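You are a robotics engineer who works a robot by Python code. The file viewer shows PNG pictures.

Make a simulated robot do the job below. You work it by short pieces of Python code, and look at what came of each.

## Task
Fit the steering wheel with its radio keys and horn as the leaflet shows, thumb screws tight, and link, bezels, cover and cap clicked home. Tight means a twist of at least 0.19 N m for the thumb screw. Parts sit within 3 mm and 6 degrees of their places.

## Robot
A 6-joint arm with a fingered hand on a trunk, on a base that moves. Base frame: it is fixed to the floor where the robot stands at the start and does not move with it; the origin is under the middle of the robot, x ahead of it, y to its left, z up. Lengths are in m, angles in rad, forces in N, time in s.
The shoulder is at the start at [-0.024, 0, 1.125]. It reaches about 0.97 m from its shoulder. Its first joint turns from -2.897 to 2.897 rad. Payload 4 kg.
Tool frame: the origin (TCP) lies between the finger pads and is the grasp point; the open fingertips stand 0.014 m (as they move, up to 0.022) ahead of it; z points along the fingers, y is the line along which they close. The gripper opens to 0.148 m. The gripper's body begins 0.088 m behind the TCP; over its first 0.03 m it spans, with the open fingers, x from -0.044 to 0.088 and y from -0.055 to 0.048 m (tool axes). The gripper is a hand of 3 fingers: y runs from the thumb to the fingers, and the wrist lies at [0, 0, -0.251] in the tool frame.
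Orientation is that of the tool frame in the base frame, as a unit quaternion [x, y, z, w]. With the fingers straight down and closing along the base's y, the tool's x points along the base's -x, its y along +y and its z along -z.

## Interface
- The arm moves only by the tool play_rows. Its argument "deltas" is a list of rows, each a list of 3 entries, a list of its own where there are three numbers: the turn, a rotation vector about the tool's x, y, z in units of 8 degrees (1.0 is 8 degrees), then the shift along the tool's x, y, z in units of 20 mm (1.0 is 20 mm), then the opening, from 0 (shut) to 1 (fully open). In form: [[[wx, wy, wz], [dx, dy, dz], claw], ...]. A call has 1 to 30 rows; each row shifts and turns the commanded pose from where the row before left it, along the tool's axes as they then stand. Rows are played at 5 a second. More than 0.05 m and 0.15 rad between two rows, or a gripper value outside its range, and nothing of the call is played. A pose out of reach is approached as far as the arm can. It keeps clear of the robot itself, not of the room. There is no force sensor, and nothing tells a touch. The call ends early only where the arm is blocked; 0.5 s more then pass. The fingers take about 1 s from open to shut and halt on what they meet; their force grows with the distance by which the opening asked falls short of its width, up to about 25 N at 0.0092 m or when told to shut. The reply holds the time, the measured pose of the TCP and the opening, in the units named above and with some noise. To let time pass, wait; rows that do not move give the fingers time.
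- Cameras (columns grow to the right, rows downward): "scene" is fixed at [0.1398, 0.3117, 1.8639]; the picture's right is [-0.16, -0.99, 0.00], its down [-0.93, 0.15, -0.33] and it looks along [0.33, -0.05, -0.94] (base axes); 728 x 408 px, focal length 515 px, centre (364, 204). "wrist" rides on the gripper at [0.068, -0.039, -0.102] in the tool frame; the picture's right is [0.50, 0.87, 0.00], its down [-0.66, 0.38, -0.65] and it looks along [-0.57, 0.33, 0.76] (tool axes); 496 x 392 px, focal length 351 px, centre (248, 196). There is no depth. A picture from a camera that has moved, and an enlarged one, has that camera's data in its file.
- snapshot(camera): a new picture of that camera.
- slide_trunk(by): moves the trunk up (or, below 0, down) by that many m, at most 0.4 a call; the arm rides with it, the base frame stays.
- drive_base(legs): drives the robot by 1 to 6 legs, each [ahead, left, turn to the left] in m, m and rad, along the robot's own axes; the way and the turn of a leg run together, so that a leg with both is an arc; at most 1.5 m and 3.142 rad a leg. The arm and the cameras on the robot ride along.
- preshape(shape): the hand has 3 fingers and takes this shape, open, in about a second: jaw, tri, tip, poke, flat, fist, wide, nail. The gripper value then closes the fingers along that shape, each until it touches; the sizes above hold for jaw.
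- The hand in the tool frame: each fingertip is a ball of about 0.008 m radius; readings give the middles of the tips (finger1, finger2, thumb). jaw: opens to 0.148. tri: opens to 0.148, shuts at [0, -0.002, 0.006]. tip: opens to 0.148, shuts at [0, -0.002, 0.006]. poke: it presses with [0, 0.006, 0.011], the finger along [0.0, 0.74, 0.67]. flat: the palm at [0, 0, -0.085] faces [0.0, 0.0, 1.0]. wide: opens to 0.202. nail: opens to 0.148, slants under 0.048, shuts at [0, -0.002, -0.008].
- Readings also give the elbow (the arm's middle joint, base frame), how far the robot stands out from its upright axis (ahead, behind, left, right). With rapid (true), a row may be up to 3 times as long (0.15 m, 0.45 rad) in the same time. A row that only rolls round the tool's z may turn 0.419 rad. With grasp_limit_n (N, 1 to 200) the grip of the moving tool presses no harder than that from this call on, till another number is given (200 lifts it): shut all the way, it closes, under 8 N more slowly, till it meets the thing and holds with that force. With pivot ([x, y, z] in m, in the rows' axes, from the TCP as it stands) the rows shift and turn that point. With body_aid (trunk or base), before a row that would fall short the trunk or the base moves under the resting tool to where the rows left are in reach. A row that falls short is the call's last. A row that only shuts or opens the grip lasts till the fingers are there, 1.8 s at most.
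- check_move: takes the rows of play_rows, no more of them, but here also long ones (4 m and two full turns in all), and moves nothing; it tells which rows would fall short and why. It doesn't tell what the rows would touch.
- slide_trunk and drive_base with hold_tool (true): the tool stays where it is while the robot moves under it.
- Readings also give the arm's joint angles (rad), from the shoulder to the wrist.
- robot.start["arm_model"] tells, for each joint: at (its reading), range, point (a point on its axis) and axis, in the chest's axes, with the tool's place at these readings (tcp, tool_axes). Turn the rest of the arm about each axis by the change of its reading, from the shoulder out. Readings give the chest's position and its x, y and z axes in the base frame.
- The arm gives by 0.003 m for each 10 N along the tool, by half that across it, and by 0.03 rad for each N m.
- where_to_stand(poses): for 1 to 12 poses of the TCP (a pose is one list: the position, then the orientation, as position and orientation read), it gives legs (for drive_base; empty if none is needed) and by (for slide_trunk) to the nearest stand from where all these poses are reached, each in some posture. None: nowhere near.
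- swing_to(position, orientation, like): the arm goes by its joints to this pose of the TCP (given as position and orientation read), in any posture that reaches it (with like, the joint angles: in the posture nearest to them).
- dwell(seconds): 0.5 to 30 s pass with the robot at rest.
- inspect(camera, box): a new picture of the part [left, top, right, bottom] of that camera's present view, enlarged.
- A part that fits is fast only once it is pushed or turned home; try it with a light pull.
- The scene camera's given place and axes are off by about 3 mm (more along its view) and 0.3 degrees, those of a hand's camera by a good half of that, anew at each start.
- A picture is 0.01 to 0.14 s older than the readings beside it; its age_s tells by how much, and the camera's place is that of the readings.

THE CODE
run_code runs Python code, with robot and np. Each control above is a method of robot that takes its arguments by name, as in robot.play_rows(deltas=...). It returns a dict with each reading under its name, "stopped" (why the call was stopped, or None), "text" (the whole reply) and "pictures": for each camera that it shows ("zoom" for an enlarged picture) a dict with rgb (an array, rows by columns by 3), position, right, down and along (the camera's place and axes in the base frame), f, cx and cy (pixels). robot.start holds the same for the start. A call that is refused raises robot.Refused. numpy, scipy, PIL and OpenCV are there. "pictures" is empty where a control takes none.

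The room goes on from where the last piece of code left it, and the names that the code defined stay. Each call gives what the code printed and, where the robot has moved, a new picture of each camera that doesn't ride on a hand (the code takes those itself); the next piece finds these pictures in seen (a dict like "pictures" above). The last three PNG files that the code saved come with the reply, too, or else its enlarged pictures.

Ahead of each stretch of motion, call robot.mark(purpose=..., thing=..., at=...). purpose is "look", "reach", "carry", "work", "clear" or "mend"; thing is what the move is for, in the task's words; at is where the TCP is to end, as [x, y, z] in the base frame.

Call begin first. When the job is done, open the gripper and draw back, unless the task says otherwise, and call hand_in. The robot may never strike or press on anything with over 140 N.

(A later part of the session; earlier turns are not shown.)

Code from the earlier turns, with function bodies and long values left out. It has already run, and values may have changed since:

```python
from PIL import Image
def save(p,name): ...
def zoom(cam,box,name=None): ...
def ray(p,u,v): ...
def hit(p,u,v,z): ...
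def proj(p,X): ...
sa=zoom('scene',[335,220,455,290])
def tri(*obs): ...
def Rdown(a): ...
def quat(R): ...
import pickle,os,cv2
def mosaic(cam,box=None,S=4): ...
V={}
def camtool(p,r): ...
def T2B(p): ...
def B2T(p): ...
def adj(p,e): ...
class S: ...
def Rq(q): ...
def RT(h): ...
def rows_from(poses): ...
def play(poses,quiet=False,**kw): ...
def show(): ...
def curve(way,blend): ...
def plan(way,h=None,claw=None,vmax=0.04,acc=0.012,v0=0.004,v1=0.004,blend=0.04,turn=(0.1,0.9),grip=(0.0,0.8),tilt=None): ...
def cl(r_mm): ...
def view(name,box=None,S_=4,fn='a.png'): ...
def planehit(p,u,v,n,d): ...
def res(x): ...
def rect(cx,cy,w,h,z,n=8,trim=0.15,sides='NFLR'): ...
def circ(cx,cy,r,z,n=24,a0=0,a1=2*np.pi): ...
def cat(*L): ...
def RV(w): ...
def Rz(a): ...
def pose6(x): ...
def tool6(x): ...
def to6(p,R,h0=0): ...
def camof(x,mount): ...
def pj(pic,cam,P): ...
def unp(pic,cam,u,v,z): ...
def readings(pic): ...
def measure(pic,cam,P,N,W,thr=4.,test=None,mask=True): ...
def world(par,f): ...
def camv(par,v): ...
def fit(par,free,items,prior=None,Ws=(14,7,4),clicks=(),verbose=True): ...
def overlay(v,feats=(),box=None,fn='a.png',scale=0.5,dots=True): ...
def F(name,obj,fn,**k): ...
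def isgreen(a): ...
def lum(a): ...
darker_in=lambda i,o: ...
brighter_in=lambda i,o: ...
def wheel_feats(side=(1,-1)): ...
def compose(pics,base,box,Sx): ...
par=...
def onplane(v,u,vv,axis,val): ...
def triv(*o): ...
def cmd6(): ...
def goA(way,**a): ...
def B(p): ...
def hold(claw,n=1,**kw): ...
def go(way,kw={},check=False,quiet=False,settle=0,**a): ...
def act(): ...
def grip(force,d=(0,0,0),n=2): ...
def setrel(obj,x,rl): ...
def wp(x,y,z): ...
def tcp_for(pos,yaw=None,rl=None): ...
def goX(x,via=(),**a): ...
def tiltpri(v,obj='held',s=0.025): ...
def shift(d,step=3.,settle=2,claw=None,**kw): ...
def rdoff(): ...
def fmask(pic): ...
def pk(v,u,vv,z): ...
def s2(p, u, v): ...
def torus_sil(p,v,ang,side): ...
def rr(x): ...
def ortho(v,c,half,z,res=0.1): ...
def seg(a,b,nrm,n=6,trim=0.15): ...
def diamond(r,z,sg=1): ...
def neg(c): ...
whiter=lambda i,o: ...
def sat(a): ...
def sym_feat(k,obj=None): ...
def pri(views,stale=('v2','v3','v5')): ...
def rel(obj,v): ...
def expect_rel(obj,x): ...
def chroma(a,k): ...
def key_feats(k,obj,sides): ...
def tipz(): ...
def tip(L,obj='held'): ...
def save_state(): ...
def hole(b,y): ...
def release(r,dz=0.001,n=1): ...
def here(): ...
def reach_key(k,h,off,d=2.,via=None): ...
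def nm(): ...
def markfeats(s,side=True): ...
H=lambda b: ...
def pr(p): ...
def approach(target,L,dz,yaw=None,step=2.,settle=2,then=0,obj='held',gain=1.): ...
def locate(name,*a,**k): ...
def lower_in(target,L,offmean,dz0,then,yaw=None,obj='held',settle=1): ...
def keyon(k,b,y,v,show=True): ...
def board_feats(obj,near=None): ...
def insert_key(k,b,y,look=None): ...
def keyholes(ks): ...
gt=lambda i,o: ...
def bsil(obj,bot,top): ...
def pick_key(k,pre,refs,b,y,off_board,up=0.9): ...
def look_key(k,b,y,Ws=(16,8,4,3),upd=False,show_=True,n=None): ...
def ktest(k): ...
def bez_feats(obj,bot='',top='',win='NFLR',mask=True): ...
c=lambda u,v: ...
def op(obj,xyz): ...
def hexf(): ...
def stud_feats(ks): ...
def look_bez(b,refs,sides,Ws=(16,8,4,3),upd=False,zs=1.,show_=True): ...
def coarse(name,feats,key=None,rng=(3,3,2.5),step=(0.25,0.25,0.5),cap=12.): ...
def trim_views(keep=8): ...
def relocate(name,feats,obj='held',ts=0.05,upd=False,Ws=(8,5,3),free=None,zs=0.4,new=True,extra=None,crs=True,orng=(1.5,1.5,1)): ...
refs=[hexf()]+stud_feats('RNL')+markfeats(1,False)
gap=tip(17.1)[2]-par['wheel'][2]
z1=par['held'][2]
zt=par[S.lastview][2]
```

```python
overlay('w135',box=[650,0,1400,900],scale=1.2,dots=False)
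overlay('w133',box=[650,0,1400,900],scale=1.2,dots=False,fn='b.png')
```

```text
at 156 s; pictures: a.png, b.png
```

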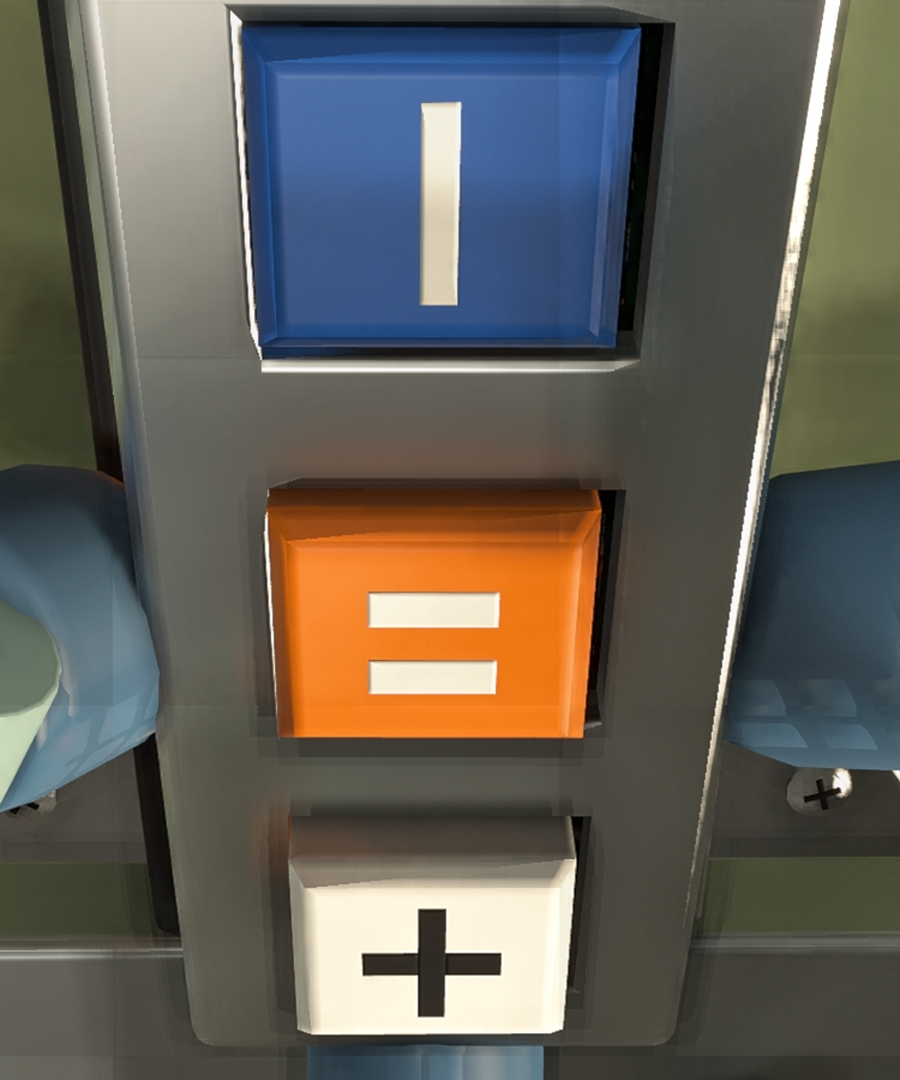

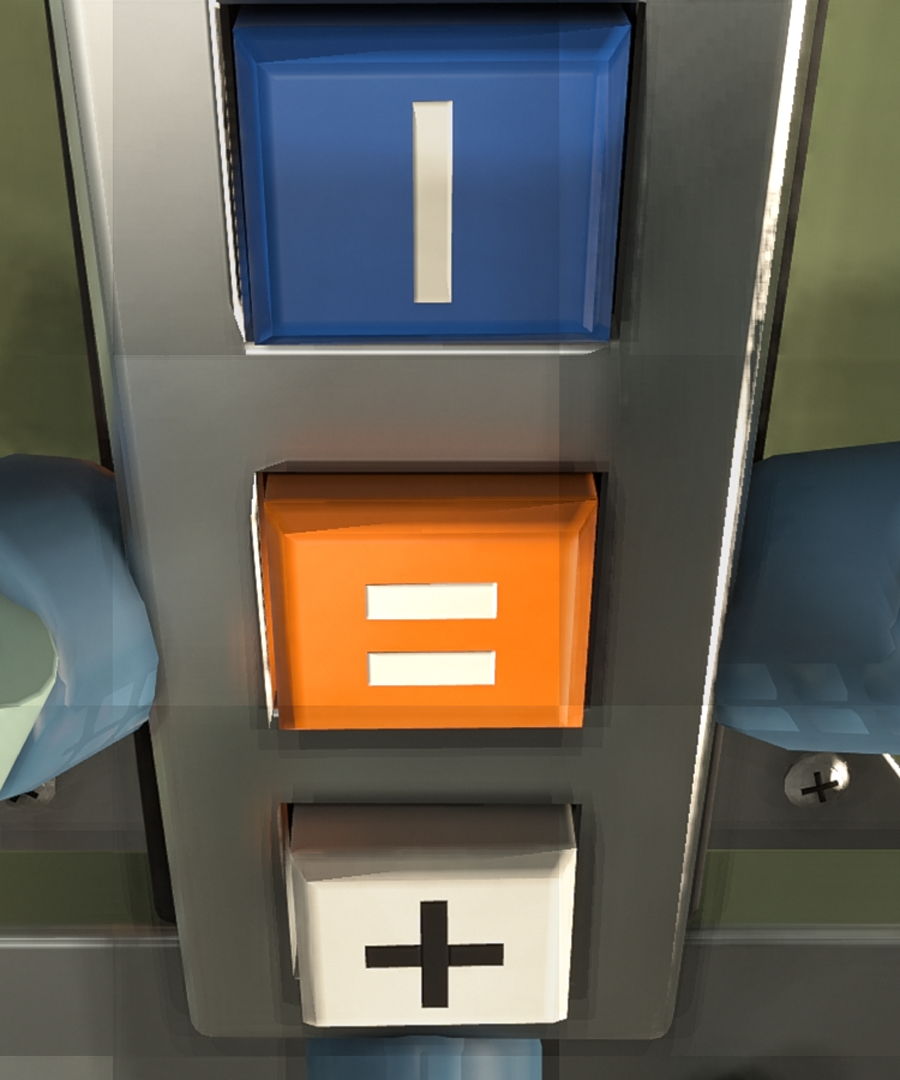

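```python
robot.mark(purpose='mend',thing='left bezel: lift and level',at=B(wp(0,107-20,21)))
shift([[0,0,16]],step=4,settle=2)
grey=lambda i,o:(sat(o)<0.3)&((sat(i)>0.4)|(lum(i)<0.75*lum(o))|(lum(i)>1.25*lum(o)))
def bezL_feats(obj='held'):
    return [F('winL',obj,lambda p:cat(*[rect(0,y,p['zd'][2],p['zd'][3],0,10,0.1,'L') for y in(-26,0,26)]),thr=1.5,mask=False),
            F('end',obj,lambda p:rect(0,0,p['zd'][0],p['zd'][1],-0.4,16,0.08,'R'),thr=1.0,mask=False),
            F('side',obj,lambda p:rect(0,0,p['zd'][0],p['zd'][1],-0.6,24,0.05,'NF'),thr=2)]
n=nm();S.zrel=None
relocate(n,stud_feats('RNL'),obj=None,upd=True)
overlay(n,box=[650,0,1400,900],scale=1.2,dots=False)
```

```text
t 157.1 cmd [0.5437 0.5251 0.8958] meas-cmd mm [-1.2  1.9  2.2] rot mrad [ 1.3 -2.4  1.9] w 0.0451 tips [[24.4, 16.0, 3.7], [-24.5, 14.0, 5.7], [-0.4, -26.3, 4.3]] j [-0.55, 0.63, 0.0, 1.648, -0.089, 0.742, 1.134]
w136/studR 23/32 0.2; w136/studN 20/32 0.3; w136/studL 24/32 0.2
w136 tcp [ 542.1   526.02  897.08   12.46   -3.22 -526.72] sd [0.15 0.32 0.29] off [-1.6  0.9  1.3  1.3 -2.4  1.4] rd-vis [0.4 0.3 0.9]
at 157 s; pictures: scene, a.png
```

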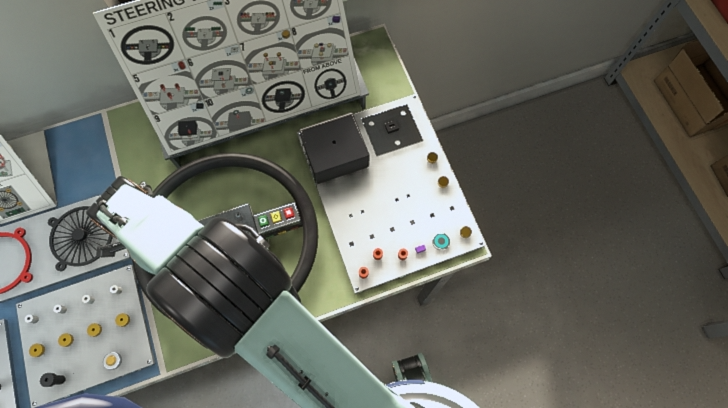

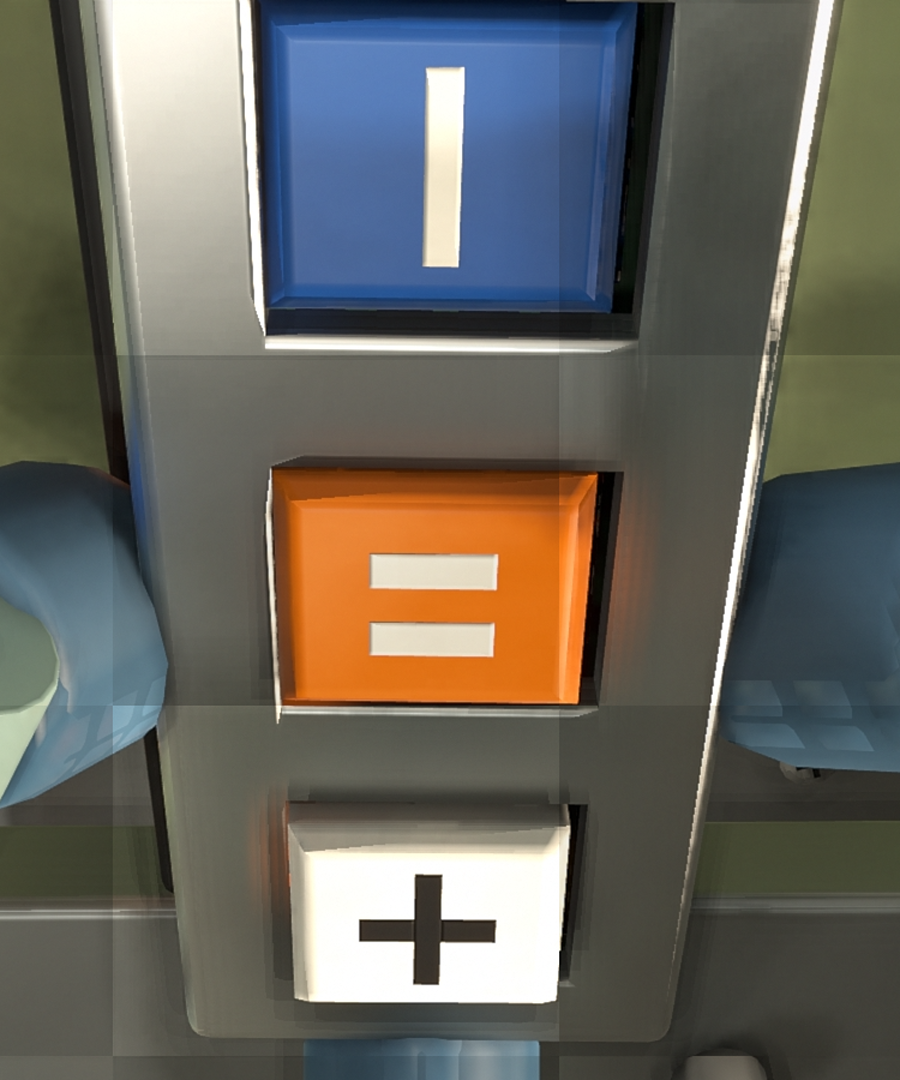

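```python
def click_fit(v,obj,pts,init=None):
    cl_=[(v,obj,x,u,vv) for x,u,vv in pts];fit(par,{obj:None},[],clicks=cl_,Ws=(0,));return par[obj].copy()
c=lambda u,v:(650+u/1.2,v/1.2)
W_,H_=11,8.92
pts_=[([W_,26+H_,0],)+c(677,2),([W_,26-H_,0],)+c(638,337),([-W_,26-H_,0],)+c(264,340),([-W_,H_,0],)+c(272,467),([W_,H_,0],)+c(623,472),([-W_,-H_,0],)+c(281,708),([W_,-H_,0],)+c(597,708),([-W_,-26+H_,0],)+c(284,801),([W_,-26+H_,0],)+c(587,804),([-18.8,-41.8,-0.4],)+c(190,1034),([18.8,-41.8,-0.4],)+c(670,1040)]
print(click_fit('w136','held',pts_))
fit(par,dict(held=None),[('w136',f) for f in bezL_feats()],Ws=(5,3),clicks=[('w136','held',x,u,vv) for x,u,vv in pts_]);print(par['held'])
overlay('w136',bez_feats('held','','NFR'),box=[650,0,1400,900],scale=1.0)
for k,y in(('blue',26),('orange',0),('white',-26)): keyon(k,'BL',y,'w136')
```

```text
[543.7355 546.3742 900.1325   0.0437   0.0028  -0.02  ]
w136/winL 10/30 0.3; w136/end 15/16 0.0; w136/side 19/48 0.3
[543.8039 546.1794 899.8044   0.0437  -0.0021  -0.0215]
blue vs nominal place [0.61 1.22] -0.02
orange vs nominal place [0.14 0.75] -0.02
white vs nominal place [-0.09 -0.54] -0.017
at 157 s; pictures: a.png
```

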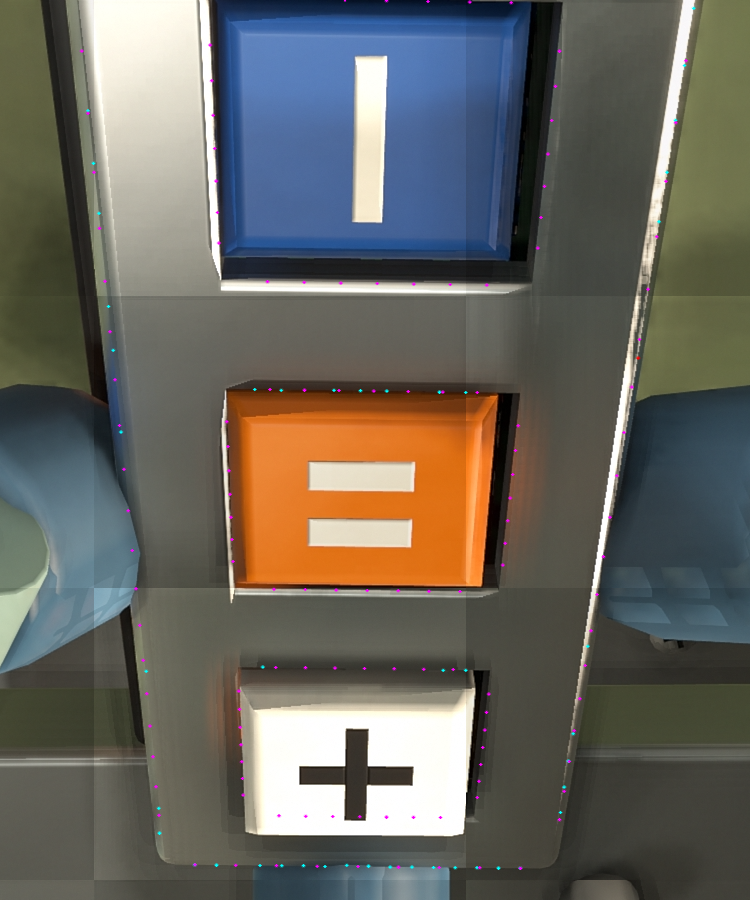

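```python
def keyz(k,b,y,v):
    par['kb']=np.r_[hole(b,y)+[0,0,16.1],0,0,0]
    M=V[v].get('M');coarse(v,[sym_feat(k,'kb')],'kb',rng=(2,3,0));sd=fit(par,dict(kb=[0,1,2,5]),[(v,sym_feat(k,'kb'))],Ws=(6,4,3),verbose=False);V[v]['M']=M
    return (par['kb'][:3]-wp(0,(107 if b=='BL' else -107)+y,26.1)).round(1),sd['kb'][2]
for v in('w131','w132','w133','w134','w135','w136'):
    print(v)
    for k,y in(('blue',26),('orange',0),('white',-26)):
        try: keyon(k,'BL',y,v);print('      ',keyz(k,'BL',y,v))
        except Exception as e: print(e)
ims=[]
for v in('w132','w133','w134','w135','w136'): ims.append(ortho(v,wp(0,107,0)[:2],45,901.4,0.12)[220:530])
Image.fromarray(np.vstack(ims)).save('a.png')
```

```text
w131
blue vs nominal place [ 0.15 -0.09] -0.041
       (array([ 0.2, -2.3, -7.3]), 5.5088)
orange vs nominal place [-0.33  0.34] 0.013
       (array([-0.3, -0.5, -1.7]), 1.5299)
white vs nominal place [-0.16  0.18] 0.006
       (array([-0.1,  1. ,  1.1]), 2.0878)
w132
blue vs nominal place [-0.53 -0.12] 0.005
       (array([-0.5, -0.2, -0.1]), 1.0451)
orange vs nominal place [-0.37  0.34] 0.005
       (array([-0.4, -0.3, -1.1]), 1.141)
white vs nominal place [-0.06  0.3 ] 0.04
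       (array([-0.1,  1.5,  1.6]), 1.4868)
w133
blue vs nominal place [-0.33 -0.1 ] 0.006
       (array([-0.3, -0.1, -0.1]), 0.9587)
orange vs nominal place [-0.17  0.39] 0.01
       (array([-0.2, -0. , -0.7]), 1.0854)
white vs nominal place [0.1  0.36] 0.018
       (array([0.2, 1.7, 1.7]), 1.4619)
w134
blue vs nominal place [-0.51  0.12] 0.008
       (array([-0.5,  0.2,  0.1]), 1.1993)
orange vs nominal place [-0.35  0.65] 0.014
       (array([-0.3,  0. , -1.1]), 1.1326)
white vs nominal place [-0.07  0.69] 0.031
       (array([-0.1,  1.7,  1.3]), 1.5101)
w135
blue vs nominal place [-0.01  0.17] -0.007
       (array([-0. ,  0.2,  0.1]), 1.0286)
orange vs nominal place [-0.2   0.37] -0.008
       (array([-0.2, -0.2, -1. ]), 1.0451)
white vs nominal place [-0.16  0.57] 0.006
       (array([-0.2,  1.6,  1.3]), 1.4352)
w136
blue vs nominal place [0.61 1.22] -0.02
       (array([0.6, 1.8, 1.8]), 1.0952)
orange vs nominal place [0.14 0.75] -0.02
       (array([0.1, 1.4, 1.2]), 1.4592)
white vs nominal place [-0.09 -0.54] -0.017
       (array([-0.3,  2.7,  4. ]), 1.8753)
at 157 s; pictures: a.png
```

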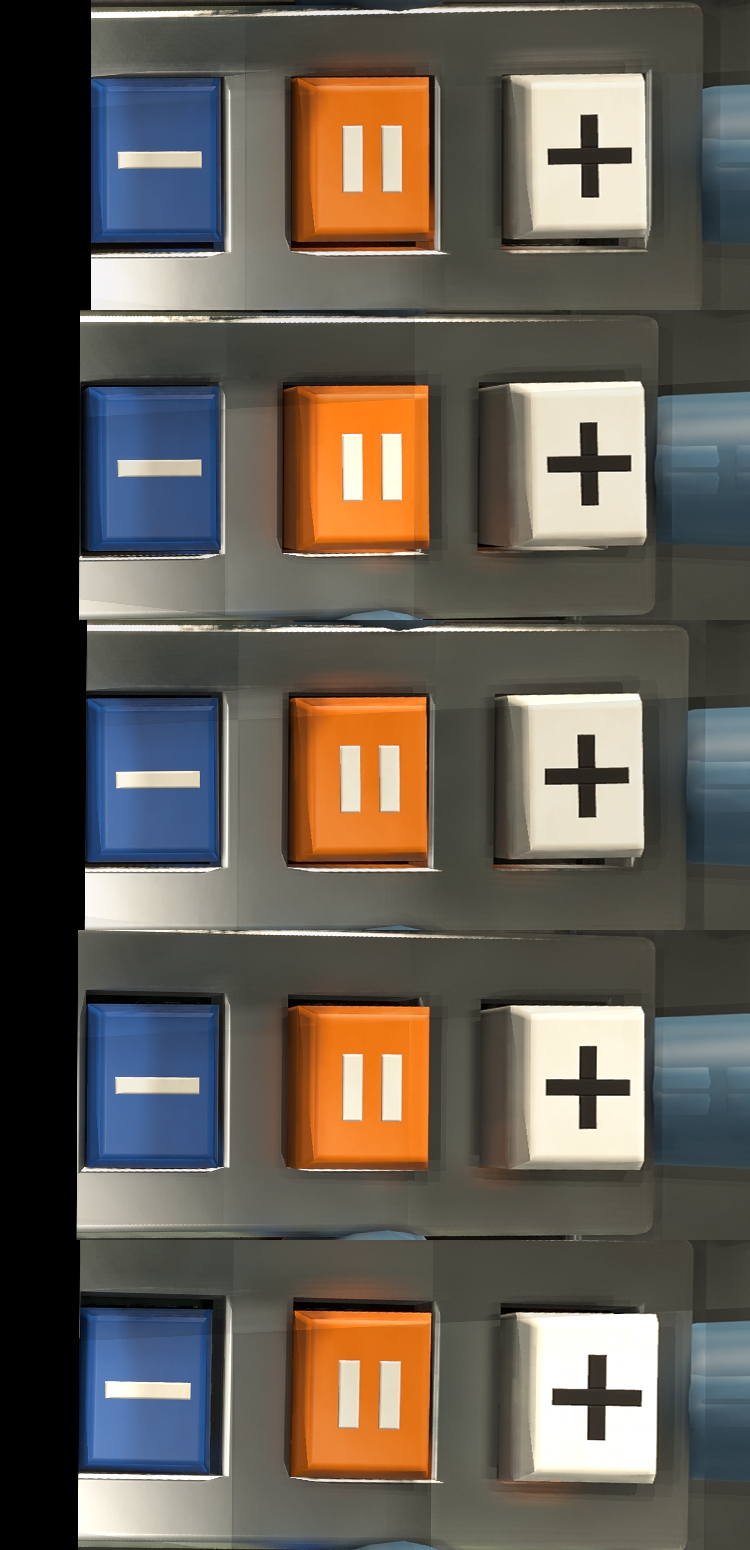

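```python
S.rel=rel('held','w136');S.off=np.array([-1.3,0.6,1.2,0.001,-0.0025,0.002])
x=tcp_for(wp(0,107,17.1+3.3),yaw=-0.003);print(x,par['w136'])
goX(x,vmax=0.0015,v0=0.0015,v1=0.0015,turn=(0,0.6),settle=1)
release(36,dz=0.0)
t=wp(6.5,107,0);a=here()
robot.mark(purpose='reach',thing='left bezel: fingertips over its top',at=B([t[0],t[1],913]))
goA([[a[0],a[1],921],[t[0],t[1],921],[t[0],t[1],913.5]],h=0,claw=cl(26),vmax=0.012,v1=0.003,settle=2,blend=0.008,turn=(0.35,0.85),grip=(0.38,0.75))
par['ZL']=np.r_[wp(0,107,17.1+2),0,0,0];n=nm()
relocate(n,stud_feats('RNL')+[hexf()]+markfeats(1,False),obj=None,upd=True)
overlay(n,bez_feats('ZL','NL','FR'),box=[400,0,1600,1100],scale=0.9)
```

```text
[541.6039 525.2445 893.8524  -0.0313  -0.0017  -0.5082] [542.1042 526.0235 897.0848   0.0125  -0.0032  -0.5267]
t 158.1 cmd [0.5429 0.5246 0.8927] meas-cmd mm [-1.   2.3  2.7] rot mrad [-0.9 -0.8 -0.5] w 0.0451 tips [[24.4, 16.0, 3.7], [-24.5, 14.0, 5.7], [-0.4, -26.3, 4.3]] j [-0.565, 0.649, 0.0, 1.623, -0.14, 0.778, 1.168]
t 161.4 cmd [0.5507 0.5449 0.9123] meas-cmd mm [-0.8  1.2  2.3] rot mrad [-3.1 -2.6 -1. ] w 0.0356 tips [[21.9, 13.6, 5.5], [-22.1, 13.4, 5.4], [0.1, -26.3, 5.7]] j [-0.583, 0.642, 0.0, 1.566, -0.105, 0.822, 0.646]
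w137/studR 24/32 0.2; w137/studN 9/32 0.5; w137/studL 18/32 0.1; w137/hex 17/36 0.2; w137/mtop 9/42 0.2
w137 tcp [548.91 546.77 914.04  -2.21  -3.55  -0.09] sd [0.1  0.35 0.35] off [-1.8  1.9  1.7 -2.2 -3.5 -0.1] rd-vis [ 1.3 -0.5  0.6]
at 161 s; pictures: scene, a.png
```

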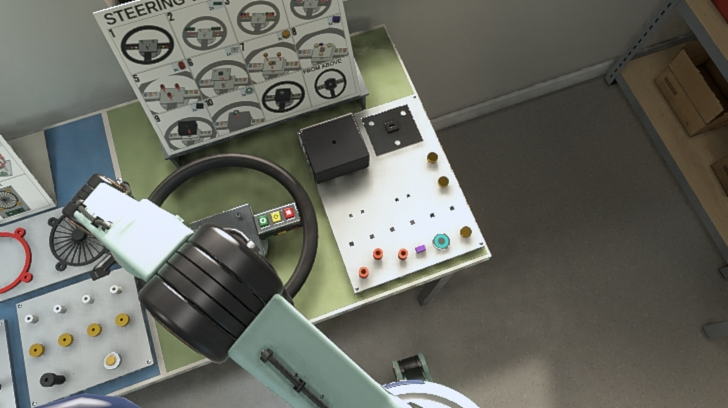

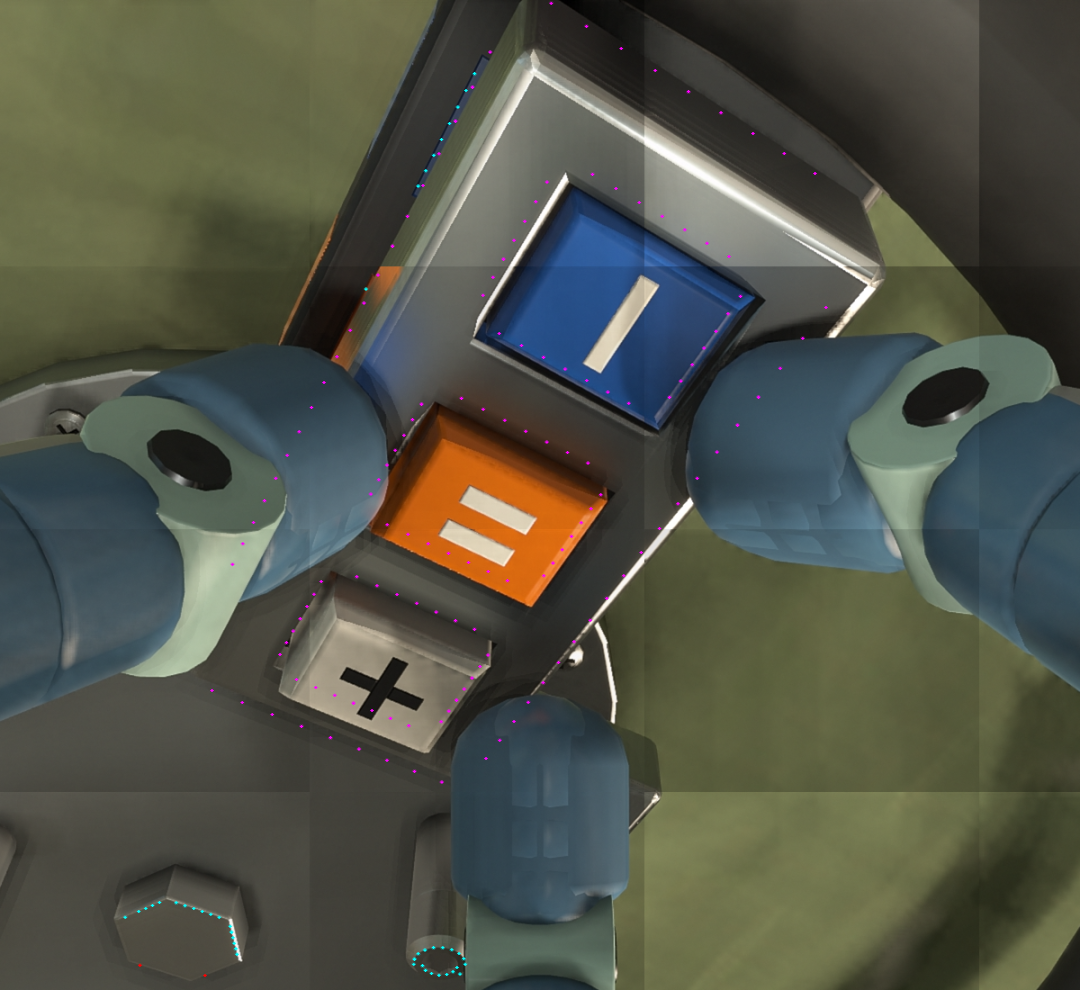

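```python
c=lambda u,v:(400+u/.9,v/.9)
pts_=[([-W_,26+H_,0],)+c(567,178),([W_,26+H_,0],)+c(765,300),([W_,26-H_,0],)+c(660,433),([-W_,26-H_,0],)+c(475,342),([-W_,H_,0],)+c(434,402),([W_,H_,0],)+c(614,492),([-W_,-26+H_,0],)+c(330,574),([W_,-26+H_,0],)+c(497,643),([-18.7,41.6,-0.2],)+c(535,66),([18.7,41.6,-0.2],)+c(876,283)]
print(click_fit(n,'ZL',pts_)-np.r_[wp(0,107,17.1),0,0,0])
fit(par,dict(ZL=None),[(n,f) for f in bez_feats('ZL','','F')],Ws=(5,3),clicks=[(n,'ZL',x,u,vv) for x,u,vv in pts_]);print(par['ZL']-np.r_[wp(0,107,17.1),0,0,0])
for k,y in(('blue',26),('orange',0),('white',-26)): keyon(k,'BL',y,n)
p=robot.inspect(camera='wrist',box=[215,0,355,100])['pictures']['zoom'];im=np.asarray(p['rgb']).astype(float);im=(255*(im/255)**0.55).astype(np.uint8);Image.fromarray(cv2.resize(im,None,fx=2,fy=2,interpolation=cv2.INTER_CUBIC)).save('a.png')
```

```text
[ 0.3056 -0.3212  4.0225  0.072   0.0438 -0.0149]
w137/win 40/84 0.2; w137/zsil 8/20 0.5
[ 0.3504 -0.4026  3.7947  0.074   0.0215 -0.0106]
blue vs nominal place [0.36 0.33] -0.013
orange vs nominal place [0.22 0.42] -0.003
white vs nominal place [0.24 0.67] 0.007
at 161 s; pictures: a.png
```

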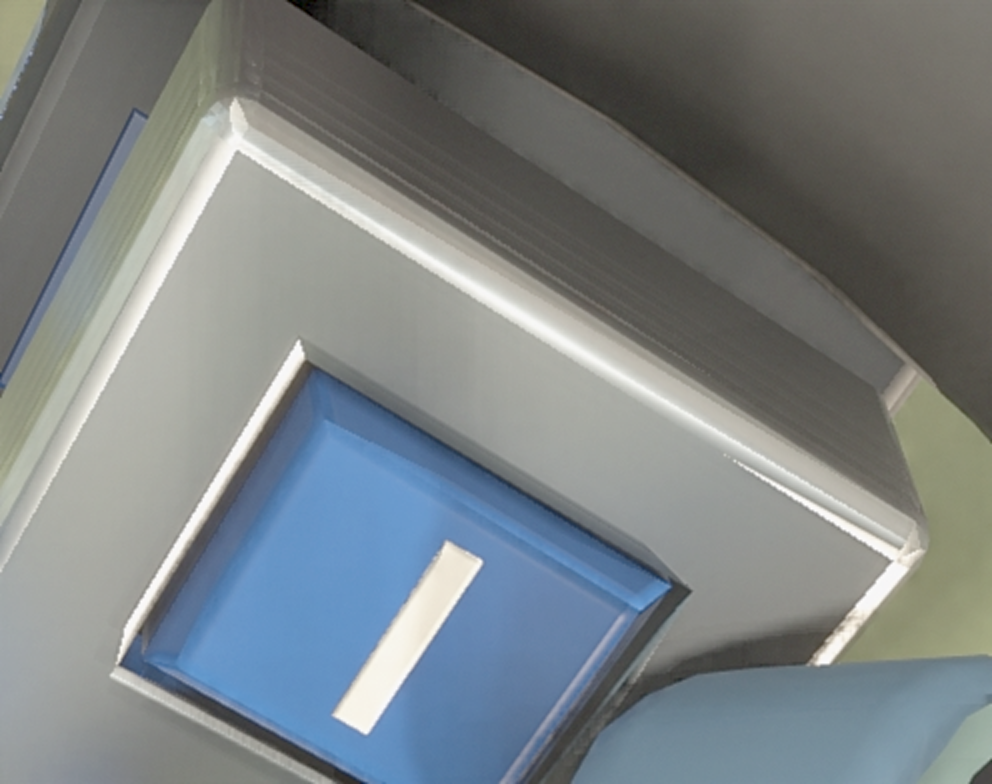

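```python
robot.mark(purpose='work',thing='press left bezel from above till it clicks',at=B([549.3,545.5,906]))
shift([[0.3,-1.0,-1.0]],claw=cl(24.4),settle=1,quiet=True)
shift([[0,0,-6.0]],step=1.5,settle=1)
def look_Z(show_=True):
    n=nm();relocate(n,stud_feats('RNL')+[hexf()]+markfeats(1,False),obj=None)
    fs=bez_feats('ZL','','F');best=None
    for dz,tl in[(0,0),(1.5,0.035),(3.3,0),(3.3,0.035),(3.5,0.07),(1.5,0),(3.3,-0.035)]:
        par['ZL']=np.r_[wp(0,107,17.1+dz),tl,0,0];coarse(n,fs,'ZL',rng=(1,1,0));M=V[n]['M']
        fit(par,dict(ZL=None),[(n,f) for f in fs],lambda p:[p['ZL'][3:]/0.05],Ws=(5,3),verbose=False);k=sum((np.abs(e)<1.2).sum() for *_,e in V[n]['M'])
        if best is None or k>best[0]: best=(k,par['ZL'].copy(),V[n]['M'])
    par['ZL']=best[1];V[n]['M']=best[2];print('bezel - seat',(par['ZL']-np.r_[wp(0,107,17.1),0,0,0]).round(3),best[0])
    if show_: overlay(n,box=[400,0,1600,1100],scale=0.75)
look_Z()
```

```text
t 163.5 cmd [0.551  0.5439 0.9053] meas-cmd mm [-1.2 -0.1  2.3] rot mrad [-0.3 -2.8 -1. ] w 0.0332 tips [[21.3, 12.2, 5.0], [-20.8, 12.5, 6.3], [-0.1, -23.0, 5.8]] j [-0.578, 0.651, 0.0, 1.571, -0.105, 0.808, 0.642]
w138/studR 20/32 0.5; w138/studN 4/32 0.4; w138/studL 19/32 0.4; w138/hex 16/36 0.4; w138/mtop 9/42 0.3
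w138 tcp [550.08 543.76 907.56  -0.81  -5.28  -3.27] sd [0.09 0.35 0.33] off [-1.  -0.2  2.3 -0.8 -5.3 -3.3] rd-vis [-0.5 -0.2  0.1]
bezel - seat [-0.541  0.847  3.444  0.056 -0.006 -0.001] 38
at 164 s; pictures: scene, a.png
```

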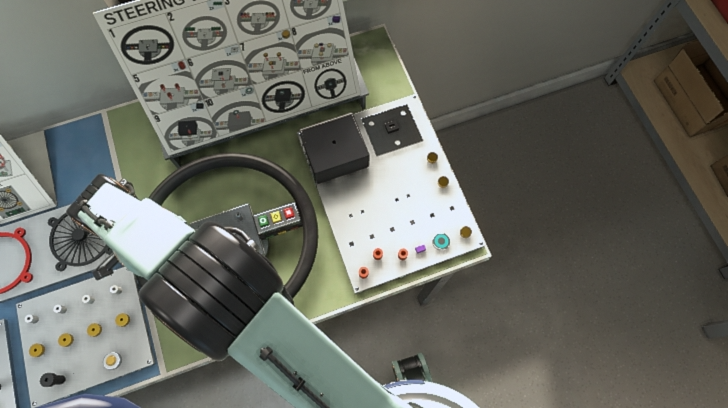

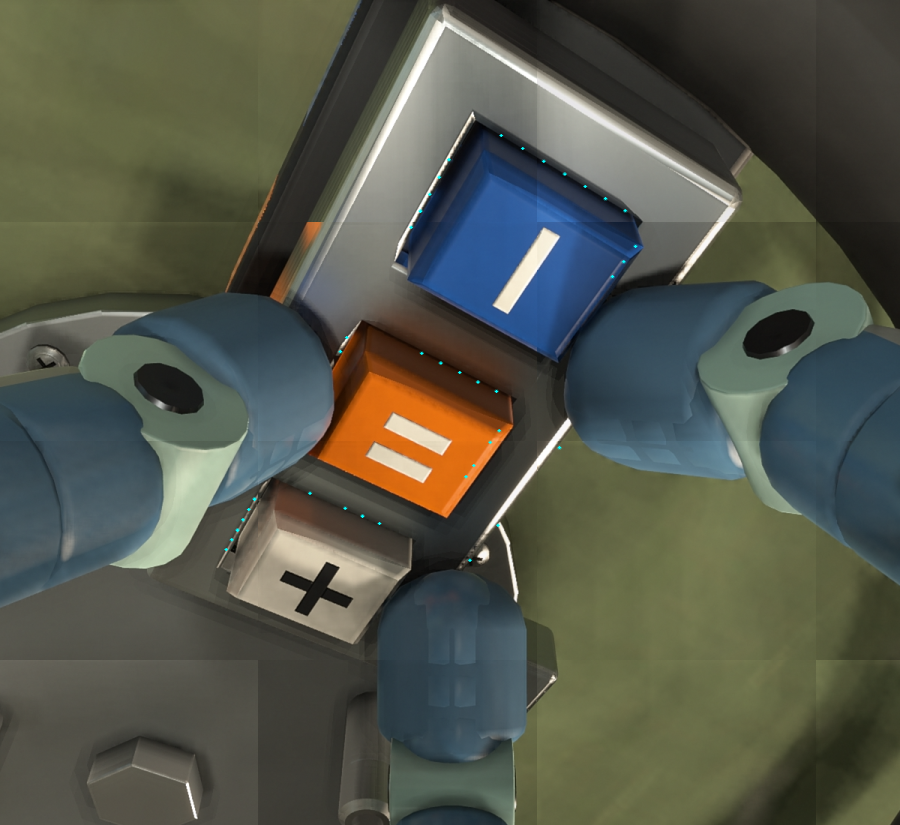

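```python
c=lambda u,v:(400+u/.75,v/.75)
pts_=[([-W_,26+H_,0],)+c(473,114),([-W_,26-H_,0],)+c(395,264),([-W_,H_,0],)+c(361,322),([W_,H_,0],)+c(516,398),([-W_,-26+H_,0],)+c(268,480),([-W_,-26-H_,0],)+c(219,567),([-18.7,41.6,-0.2],)+c(444,17),([18.7,41.6,-0.2],)+c(737,203)]
print(click_fit(S.lastview,'ZL',pts_)-np.r_[wp(0,107,17.1),0,0,0])
shift([[0,0.6,-2],[0,0,-7]],step=2,settle=2)
n=nm();relocate(n,stud_feats('RNL')+[hexf()]+markfeats(1,False),obj=None)
par['ZL']=np.r_[wp(0,107,17.1),0,0,0]
overlay(n,bez_feats('ZL','','F'),box=[400,0,1600,1100],scale=0.75)
```

```text
[-0.0064 -0.1446  1.3604 -0.0006  0.0356 -0.0088]
t 165.7 cmd [0.551  0.5445 0.8963] meas-cmd mm [-2.7  0.6  8.8] rot mrad [ 1.8  4.1 -1. ] w 0.0331 tips [[15.3, 9.2, 4.2], [-16.1, 9.6, 3.8], [0.1, -21.0, 3.7]] j [-0.578, 0.663, 0.0, 1.559, -0.098, 0.815, 0.639]
w139/studR 2/32 0.9; w139/studN 1/32 0.4; w139/studL 14/32 0.3; w139/hex 18/36 1.1; w139/mtop 10/42 0.3
w139 tcp [549.25 544.69 904.19   1.57   3.49  -2.77] sd [0.1  0.48 0.38] off [-1.8  0.2  7.9  1.6  3.5 -2.8] rd-vis [-1.   0.3  0.6]
at 166 s; pictures: scene, a.png
```

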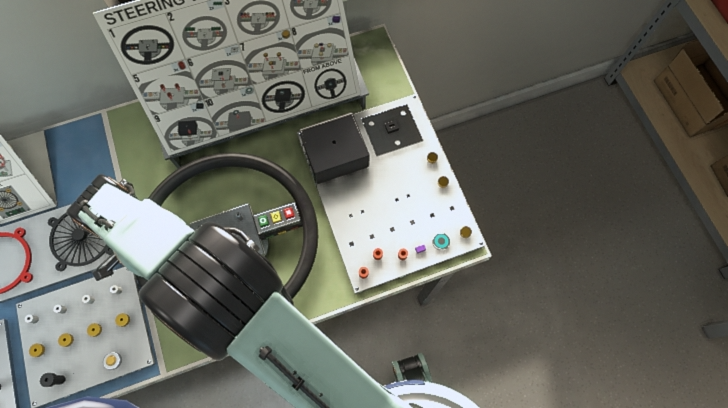

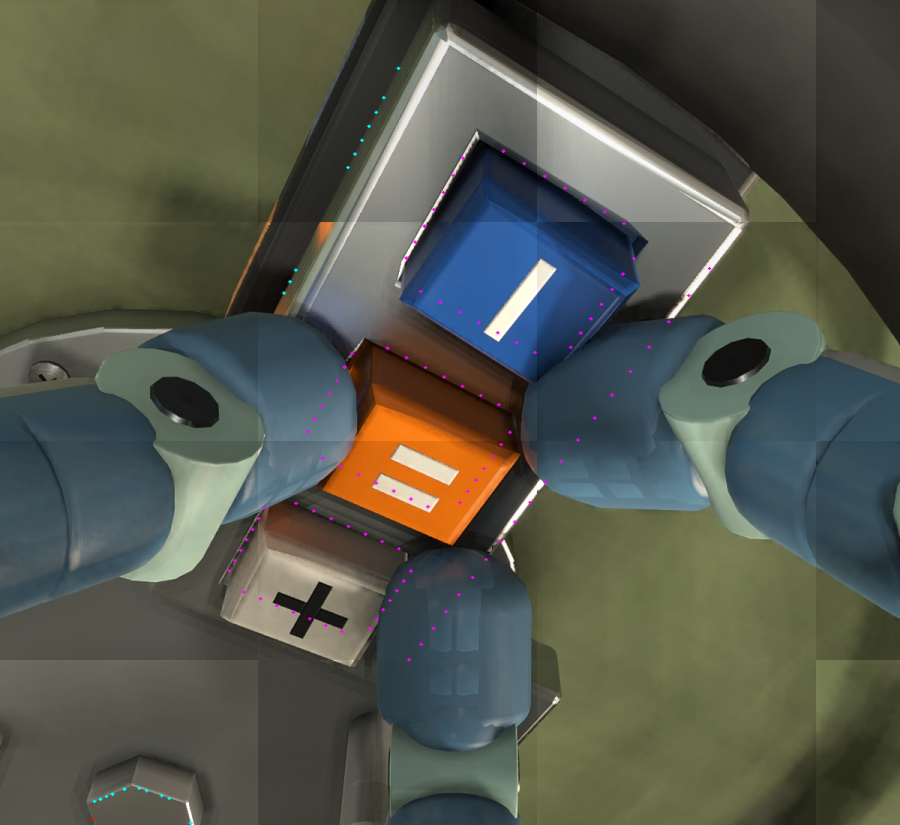

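```python
pts_=[([-W_,26+H_,0],)+c(478,132),([W_,26+H_,0],)+c(648,241),([-W_,26-H_,0],)+c(397,284),([-W_,H_,0],)+c(365,339),([-18.7,41.6,-0.2],)+c(448,37),([18.7,41.6,-0.2],)+c(745,221)]
print(click_fit(S.lastview,'ZL',pts_)-np.r_[wp(0,107,17.1),0,0,0])
t=wp(8.5,107,17.8);robot.mark(purpose='reach',thing='left bezel, for a light pull',at=B(t))
S.off=np.array([-1.2,0.4,1.5,0,0,0])
shift([[0,0,11]],step=5.5,settle=0,quiet=True)
a=here()
goA([[t[0],t[1],912],t],claw=cl(39),vmax=0.007,v1=0.002,settle=0,blend=0.003,grip=(0,0.1),quiet=True)
grip(15)
def lookZ2():
    n=nm();relocate(n,stud_feats('RNL')+[hexf()]+markfeats(1),obj=None)
    par['ZL']=np.r_[wp(0,107,17.1),0,0,0];fs=bez_feats('ZL','','F',win='L')+bez_feats('ZL','','',win='N');coarse(n,fs,'ZL',rng=(1,1,0))
    fit(par,dict(ZL=[0,1,5]),[(n,f) for f in fs],Ws=(5,3));print('bezel - seat (height taken as seated)',(par['ZL']-np.r_[wp(0,107,17.1),0,0,0]).round(3));return n
n1=lookZ2()
robot.mark(purpose='work',thing='light pull on left bezel',at=B(t+[0,0,3]))
shift([[0,0,3.5]],step=1.8,settle=2)
n2=lookZ2()
Image.fromarray(np.vstack([ortho(v,wp(0,107,0)[:2],48,892.4,0.12)[180:620] for v in(n1,n2)])).save('a.png')
```

```text
[ 0.4895 -0.2586  0.8444 -0.0467 -0.0176 -0.0001]
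t 169.0 cmd [0.5526 0.5451 0.8916] meas-cmd mm [-0.5  2.5  1.2] rot mrad [0.  0.  6.1] w 0.0537 tips [[27.4, 17.0, 7.1], [-30.9, 18.6, 6.4], [0.1, -37.4, 6.5]] j [-0.576, 0.684, 0.0, 1.557, -0.101, 0.792, 0.632]
w140/studR 27/32 0.1; w140/studN 2/32 1.0; w140/studL 24/32 0.2; w140/hex 18/36 0.3; w140/mtop 3/42 1.3; w140/msh 9/36 0.4; w140/msv 6/18 0.6
w140 tcp [552.16 546.5  892.97  -0.16  -0.19   5.39] sd [0.07 0.33 0.28] off [-0.5  1.4  1.4 -0.2 -0.2  5.4] rd-vis [0.4 0.1 0.3]
w140/win 21/21 0.4; w140/zsil 9/20 0.5; w140/win 16/21 0.4
bezel - seat (height taken as seated) [-0.23  0.24  0.    0.    0.   -0.  ]
t 170.3 cmd [0.5526 0.5451 0.8951] meas-cmd mm [0.2 1.9 2.4] rot mrad [ 2.8 -0.3  1.8] w 0.0487 tips [[19.8, 15.4, 9.7], [-30.9, 18.6, 6.4], [-0.3, -38.0, 5.4]] j [-0.574, 0.677, 0.0, 1.555, -0.099, 0.796, 0.634]
w141/studR 24/32 0.2; w141/studN 5/32 0.4; w141/studL 22/32 0.2; w141/hex 22/36 0.2; w141/mtop 6/42 1.3; w141/msh 5/36 0.2; w141/msv 5/18 0.6
w141 tcp [553.65 546.96 896.93   1.89  -1.31   2.05] sd [0.07 0.33 0.29] off [ 1.   1.8  1.8  1.9 -1.3  2.1] rd-vis [-0.3  0.   0.4]
w141/win 14/21 0.4; w141/zsil 8/20 0.4; w141/win 16/21 0.4
bezel - seat (height taken as seated) [-0.18   0.282  0.     0.     0.    -0.002]
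at 170 s; pictures: scene, a.png
```

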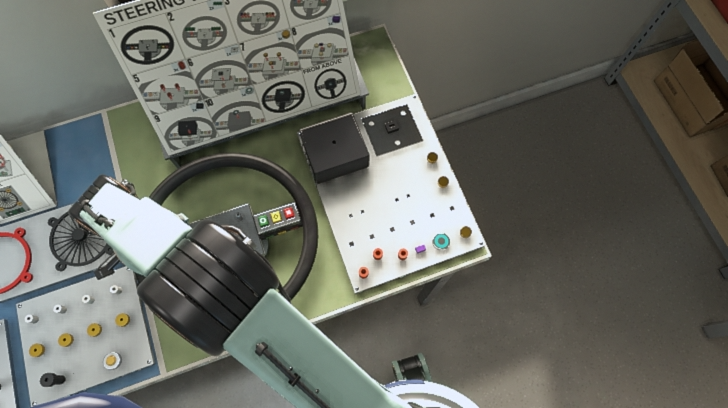

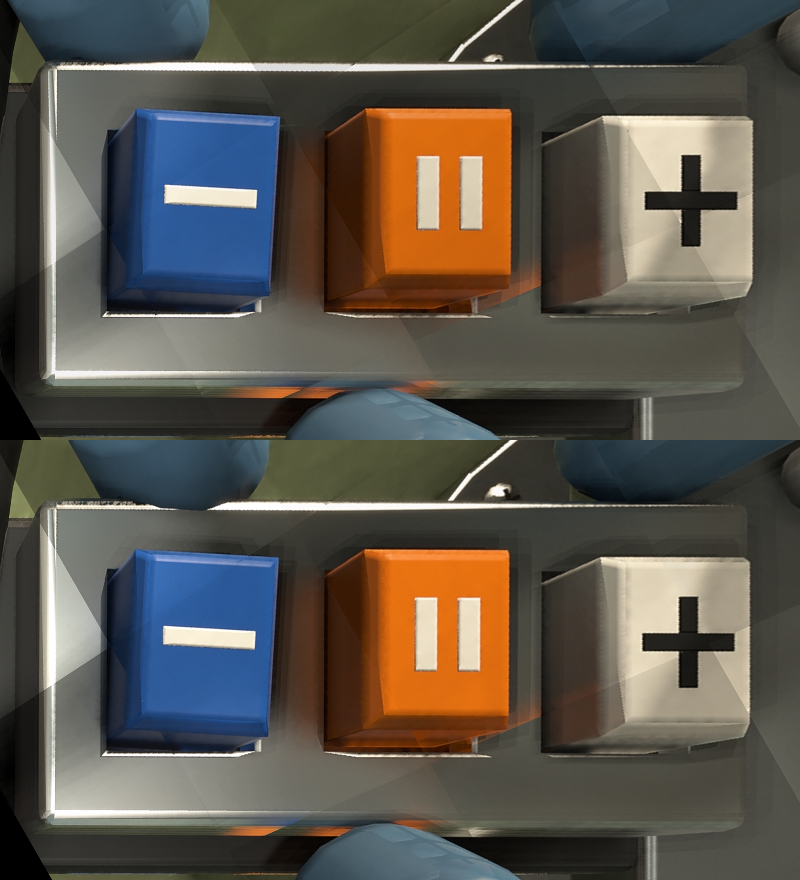

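```python
overlay(n2,bez_feats('ZL','NL','F'),box=[300,0,1700,1100],scale=0.75,dots=False)
print(S.last['text'])
```

```text
time_s: 170.3
position: [0.4409, 0.6407, 0.8975]
orientation: [0.637, 0.771, 0.001, -0.001]
width: 0.0487
shape: jaw
fingertips: [[0.0198, 0.0154, 0.0097], [-0.0309, 0.0186, 0.0064], [-0.0003, -0.038, 0.0054]]
joint angles: [-0.574, 0.677, 0.0, 1.555, -0.099, 0.796, 0.634]
elbow: [0.2523, 0.4405, 1.3613]
joints allow a turn about the tool's z of: [2.269, -3.665]
trunk travel left (down, up): [-0.275, 0.042]
robot x, y, heading: [0.0451, 0.2598, 0.18]
stands out: [0.514, 0.278, 0.4, 0.26]
chest position: [-0.0016, 0.2467, 1.1305]
chest axes: [[0.9745, 0.1809, -0.1327], [-0.1826, 0.9832, -0.0003], [0.1304, 0.0245, 0.9912]]
at 170 s; pictures: a.png
```

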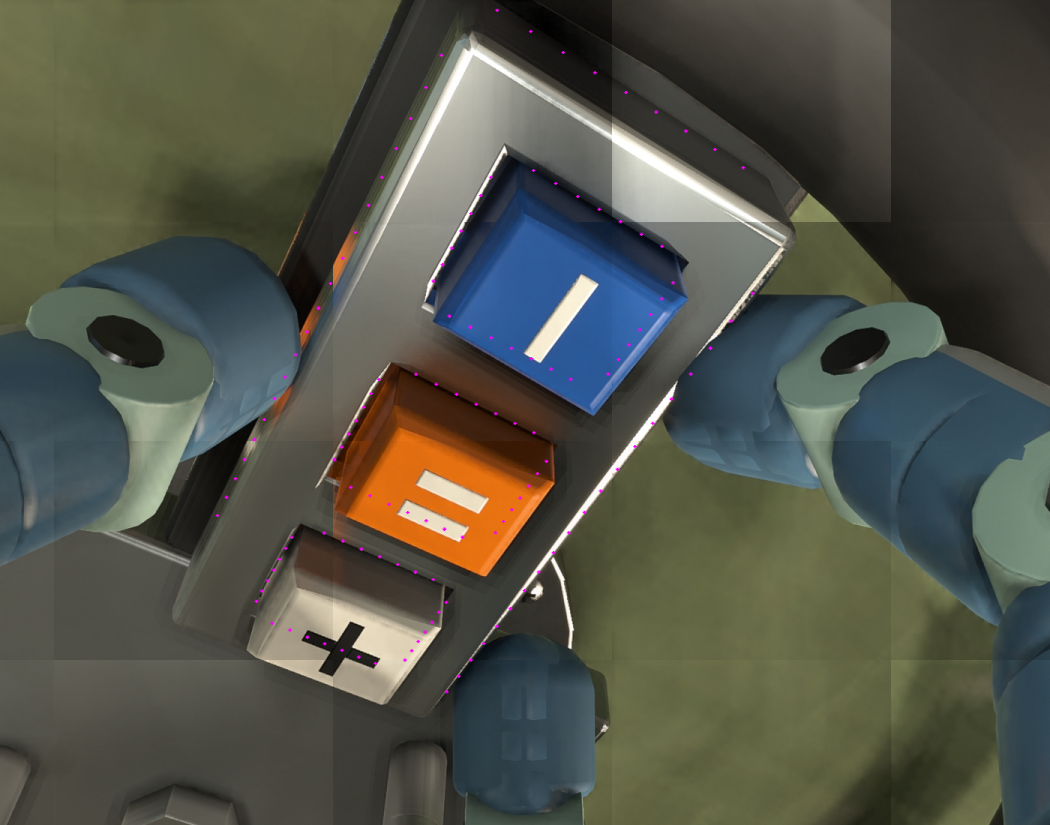

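```python
play([(S.p+T2B([0,0,-0.002]),S.R.copy(),cl(41)),(S.p+T2B([-0.001,0,-0.0038]),S.R.copy(),cl(41)),(S.p+T2B([-0.001,0,-0.0038]),S.R.copy(),cl(41))],quiet=True)
grip(15)
shift([[0,0,3.5]],step=1.8,settle=2)
n2=lookZ2();overlay(n2,bez_feats('ZL','NL','F'),box=[300,0,1700,1100],scale=0.6,dots=False)
```

```text
t 172.7 cmd [0.5516 0.5451 0.8913] meas-cmd mm [0.5 2.5 1.2] rot mrad [1.5 1.3 4.6] w 0.0541 tips [[28.1, 18.1, 7.6], [-32.6, 19.4, 4.7], [0.1, -36.1, 5.3]] j [-0.574, 0.681, 0.0, 1.562, -0.099, 0.789, 0.634]
t 174.0 cmd [0.5516 0.5451 0.8948] meas-cmd mm [0.4 3.1 1.8] rot mrad [ 2.8 -0.3  1.8] w 0.0489 tips [[23.3, 17.0, 9.1], [-32.6, 19.4, 4.7], [0.1, -36.1, 5.3]] j [-0.578, 0.677, 0.0, 1.559, -0.101, 0.794, 0.637]
w142/studR 23/32 0.2; w142/studN 3/32 0.4; w142/studL 19/32 0.3; w142/hex 20/36 0.2; w142/mtop 3/42 1.1; w142/msh 11/36 0.6; w142/msv 5/18 0.1
w142 tcp [551.96 547.45 896.2    1.88  -1.05   2.34] sd [0.07 0.29 0.28] off [ 0.3  2.3  1.4  1.9 -1.1  2.3] rd-vis [0.9 0.3 1. ]
w142/win 16/21 0.6; w142/zsil 6/20 0.5; w142/win 15/21 0.2
bezel - seat (height taken as seated) [-0.194  0.256  0.     0.     0.    -0.   ]
at 174 s; pictures: scene, a.png
```

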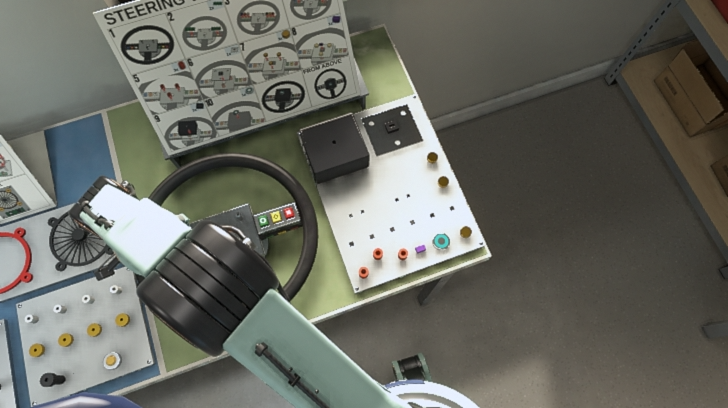

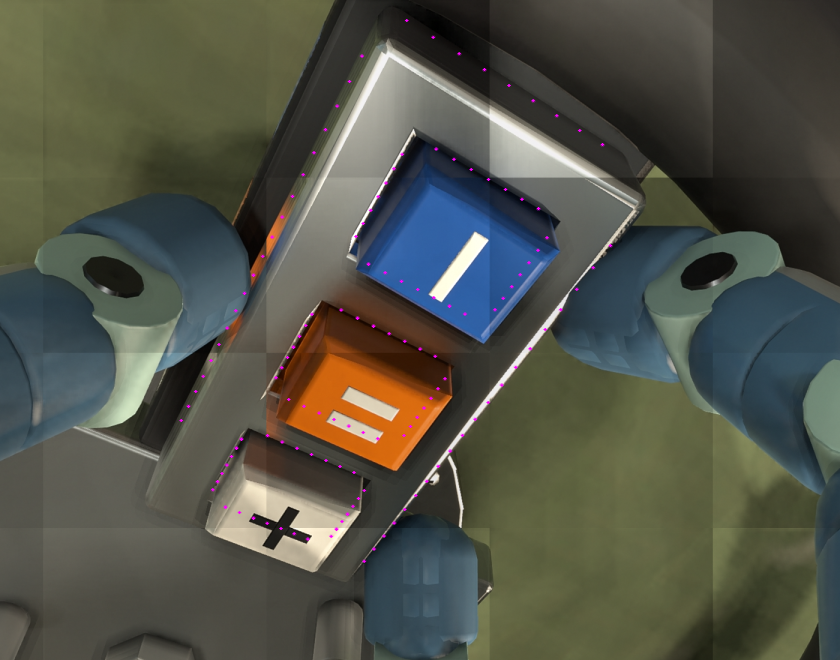

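```python
par['pd']=np.array([10.,5.,22.])
print(triv(('k8',418/.6,651/.6),s2(sa,412,194)),triv(('k10',757,983),s2(sa,265,192)),triv(('z3',866/.7,873/.7),s2(sa,181,300)))
for k,(u,v) in dict(P1=(412,194),P2=(265,192),P3=(181,300)).items():
    par[k]=np.r_[unp(V['s0'],camv(par,'s0'),*s2(sa,u,v)[1:],856),0,0,0]
isred=lambda a:(a[...,0]>1.6*a[...,1])
def sp_feats(obj,az=None,mask=False):
    L=[F('sin',obj,lambda p:circ(0,0,p['pd'][1],0,24),thr=1.5,test=lambda i,o:isred(o),mask=mask)]
    if az is None: L.append(F('sout',obj,lambda p:circ(0,0,p['pd'][0],0,32),thr=1.5,test=lambda i,o:isred(i),mask=mask))
    else:
        L.append(F('sfar',obj,lambda p:circ(0,0,p['pd'][0],0,24,az+np.pi/2,az+1.5*np.pi),thr=2,test=lambda i,o:isred(i)&~isred(o),mask=mask))
        L.append(F('snear',obj,lambda p:circ(0,0,p['pd'][0],0,16,az-1.2,az+1.2),thr=1.2,test=lambda i,o:isred(i)&isred(o),mask=mask))
        L.append(F('sbot',obj,lambda p:circ(0,0,p['pd'][0],-p['pd'][2],20,az-1.3,az+1.3),thr=1.5,test=lambda i,o:isred(i)&~isred(o),mask=mask))
    return L
def azim(v,obj):
    d=camv(par,v)[0]-par[obj][:3];return np.arctan2(d[1],d[0])-par[obj][5]
I=[('s0','P1'),('s0','P2'),('s0','P3'),('v0','P1'),('v0','P2'),('k8','P1'),('k10','P2'),('z3','P1'),('z3','P2'),('z3','P3'),('w112','P1'),('w112','P2'),('k6','P3'),('k6','P2'),('k1','P1')]
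fit(par,dict(P1=[0,1,2],P2=[0,1,2],P3=[0,1,2],pd=None),[(v,f) for v,o in I for f in sp_feats(o,azim(v,o))],lambda p:[[(p['P1'][2]-p[k][2])/0.05 for k in('P2','P3')]],Ws=(14,8,4,3),verbose=False)
for k in('P1','P2','P3','pd'): print(k,par[k])
overlay('k10',box=[300,700,1200,1300],scale=0.7)
```

```text
(array([397.1, 117.6, 855.5]), [0.1, 0.1]) (array([415.2, 164.8, 855.7]), [0.06, 0.06]) (array([390.2, 204.6, 855.3]), [0.42, 0.42])
P1 [397.2342 117.5133 855.8699   0.       0.       0.    ]
P2 [415.2926 164.8314 855.8815   0.       0.       0.    ]
P3 [389.7463 205.0604 855.8915   0.       0.       0.    ]
pd [ 9.9594  5.4481 21.9742]
at 174 s; pictures: a.png
```

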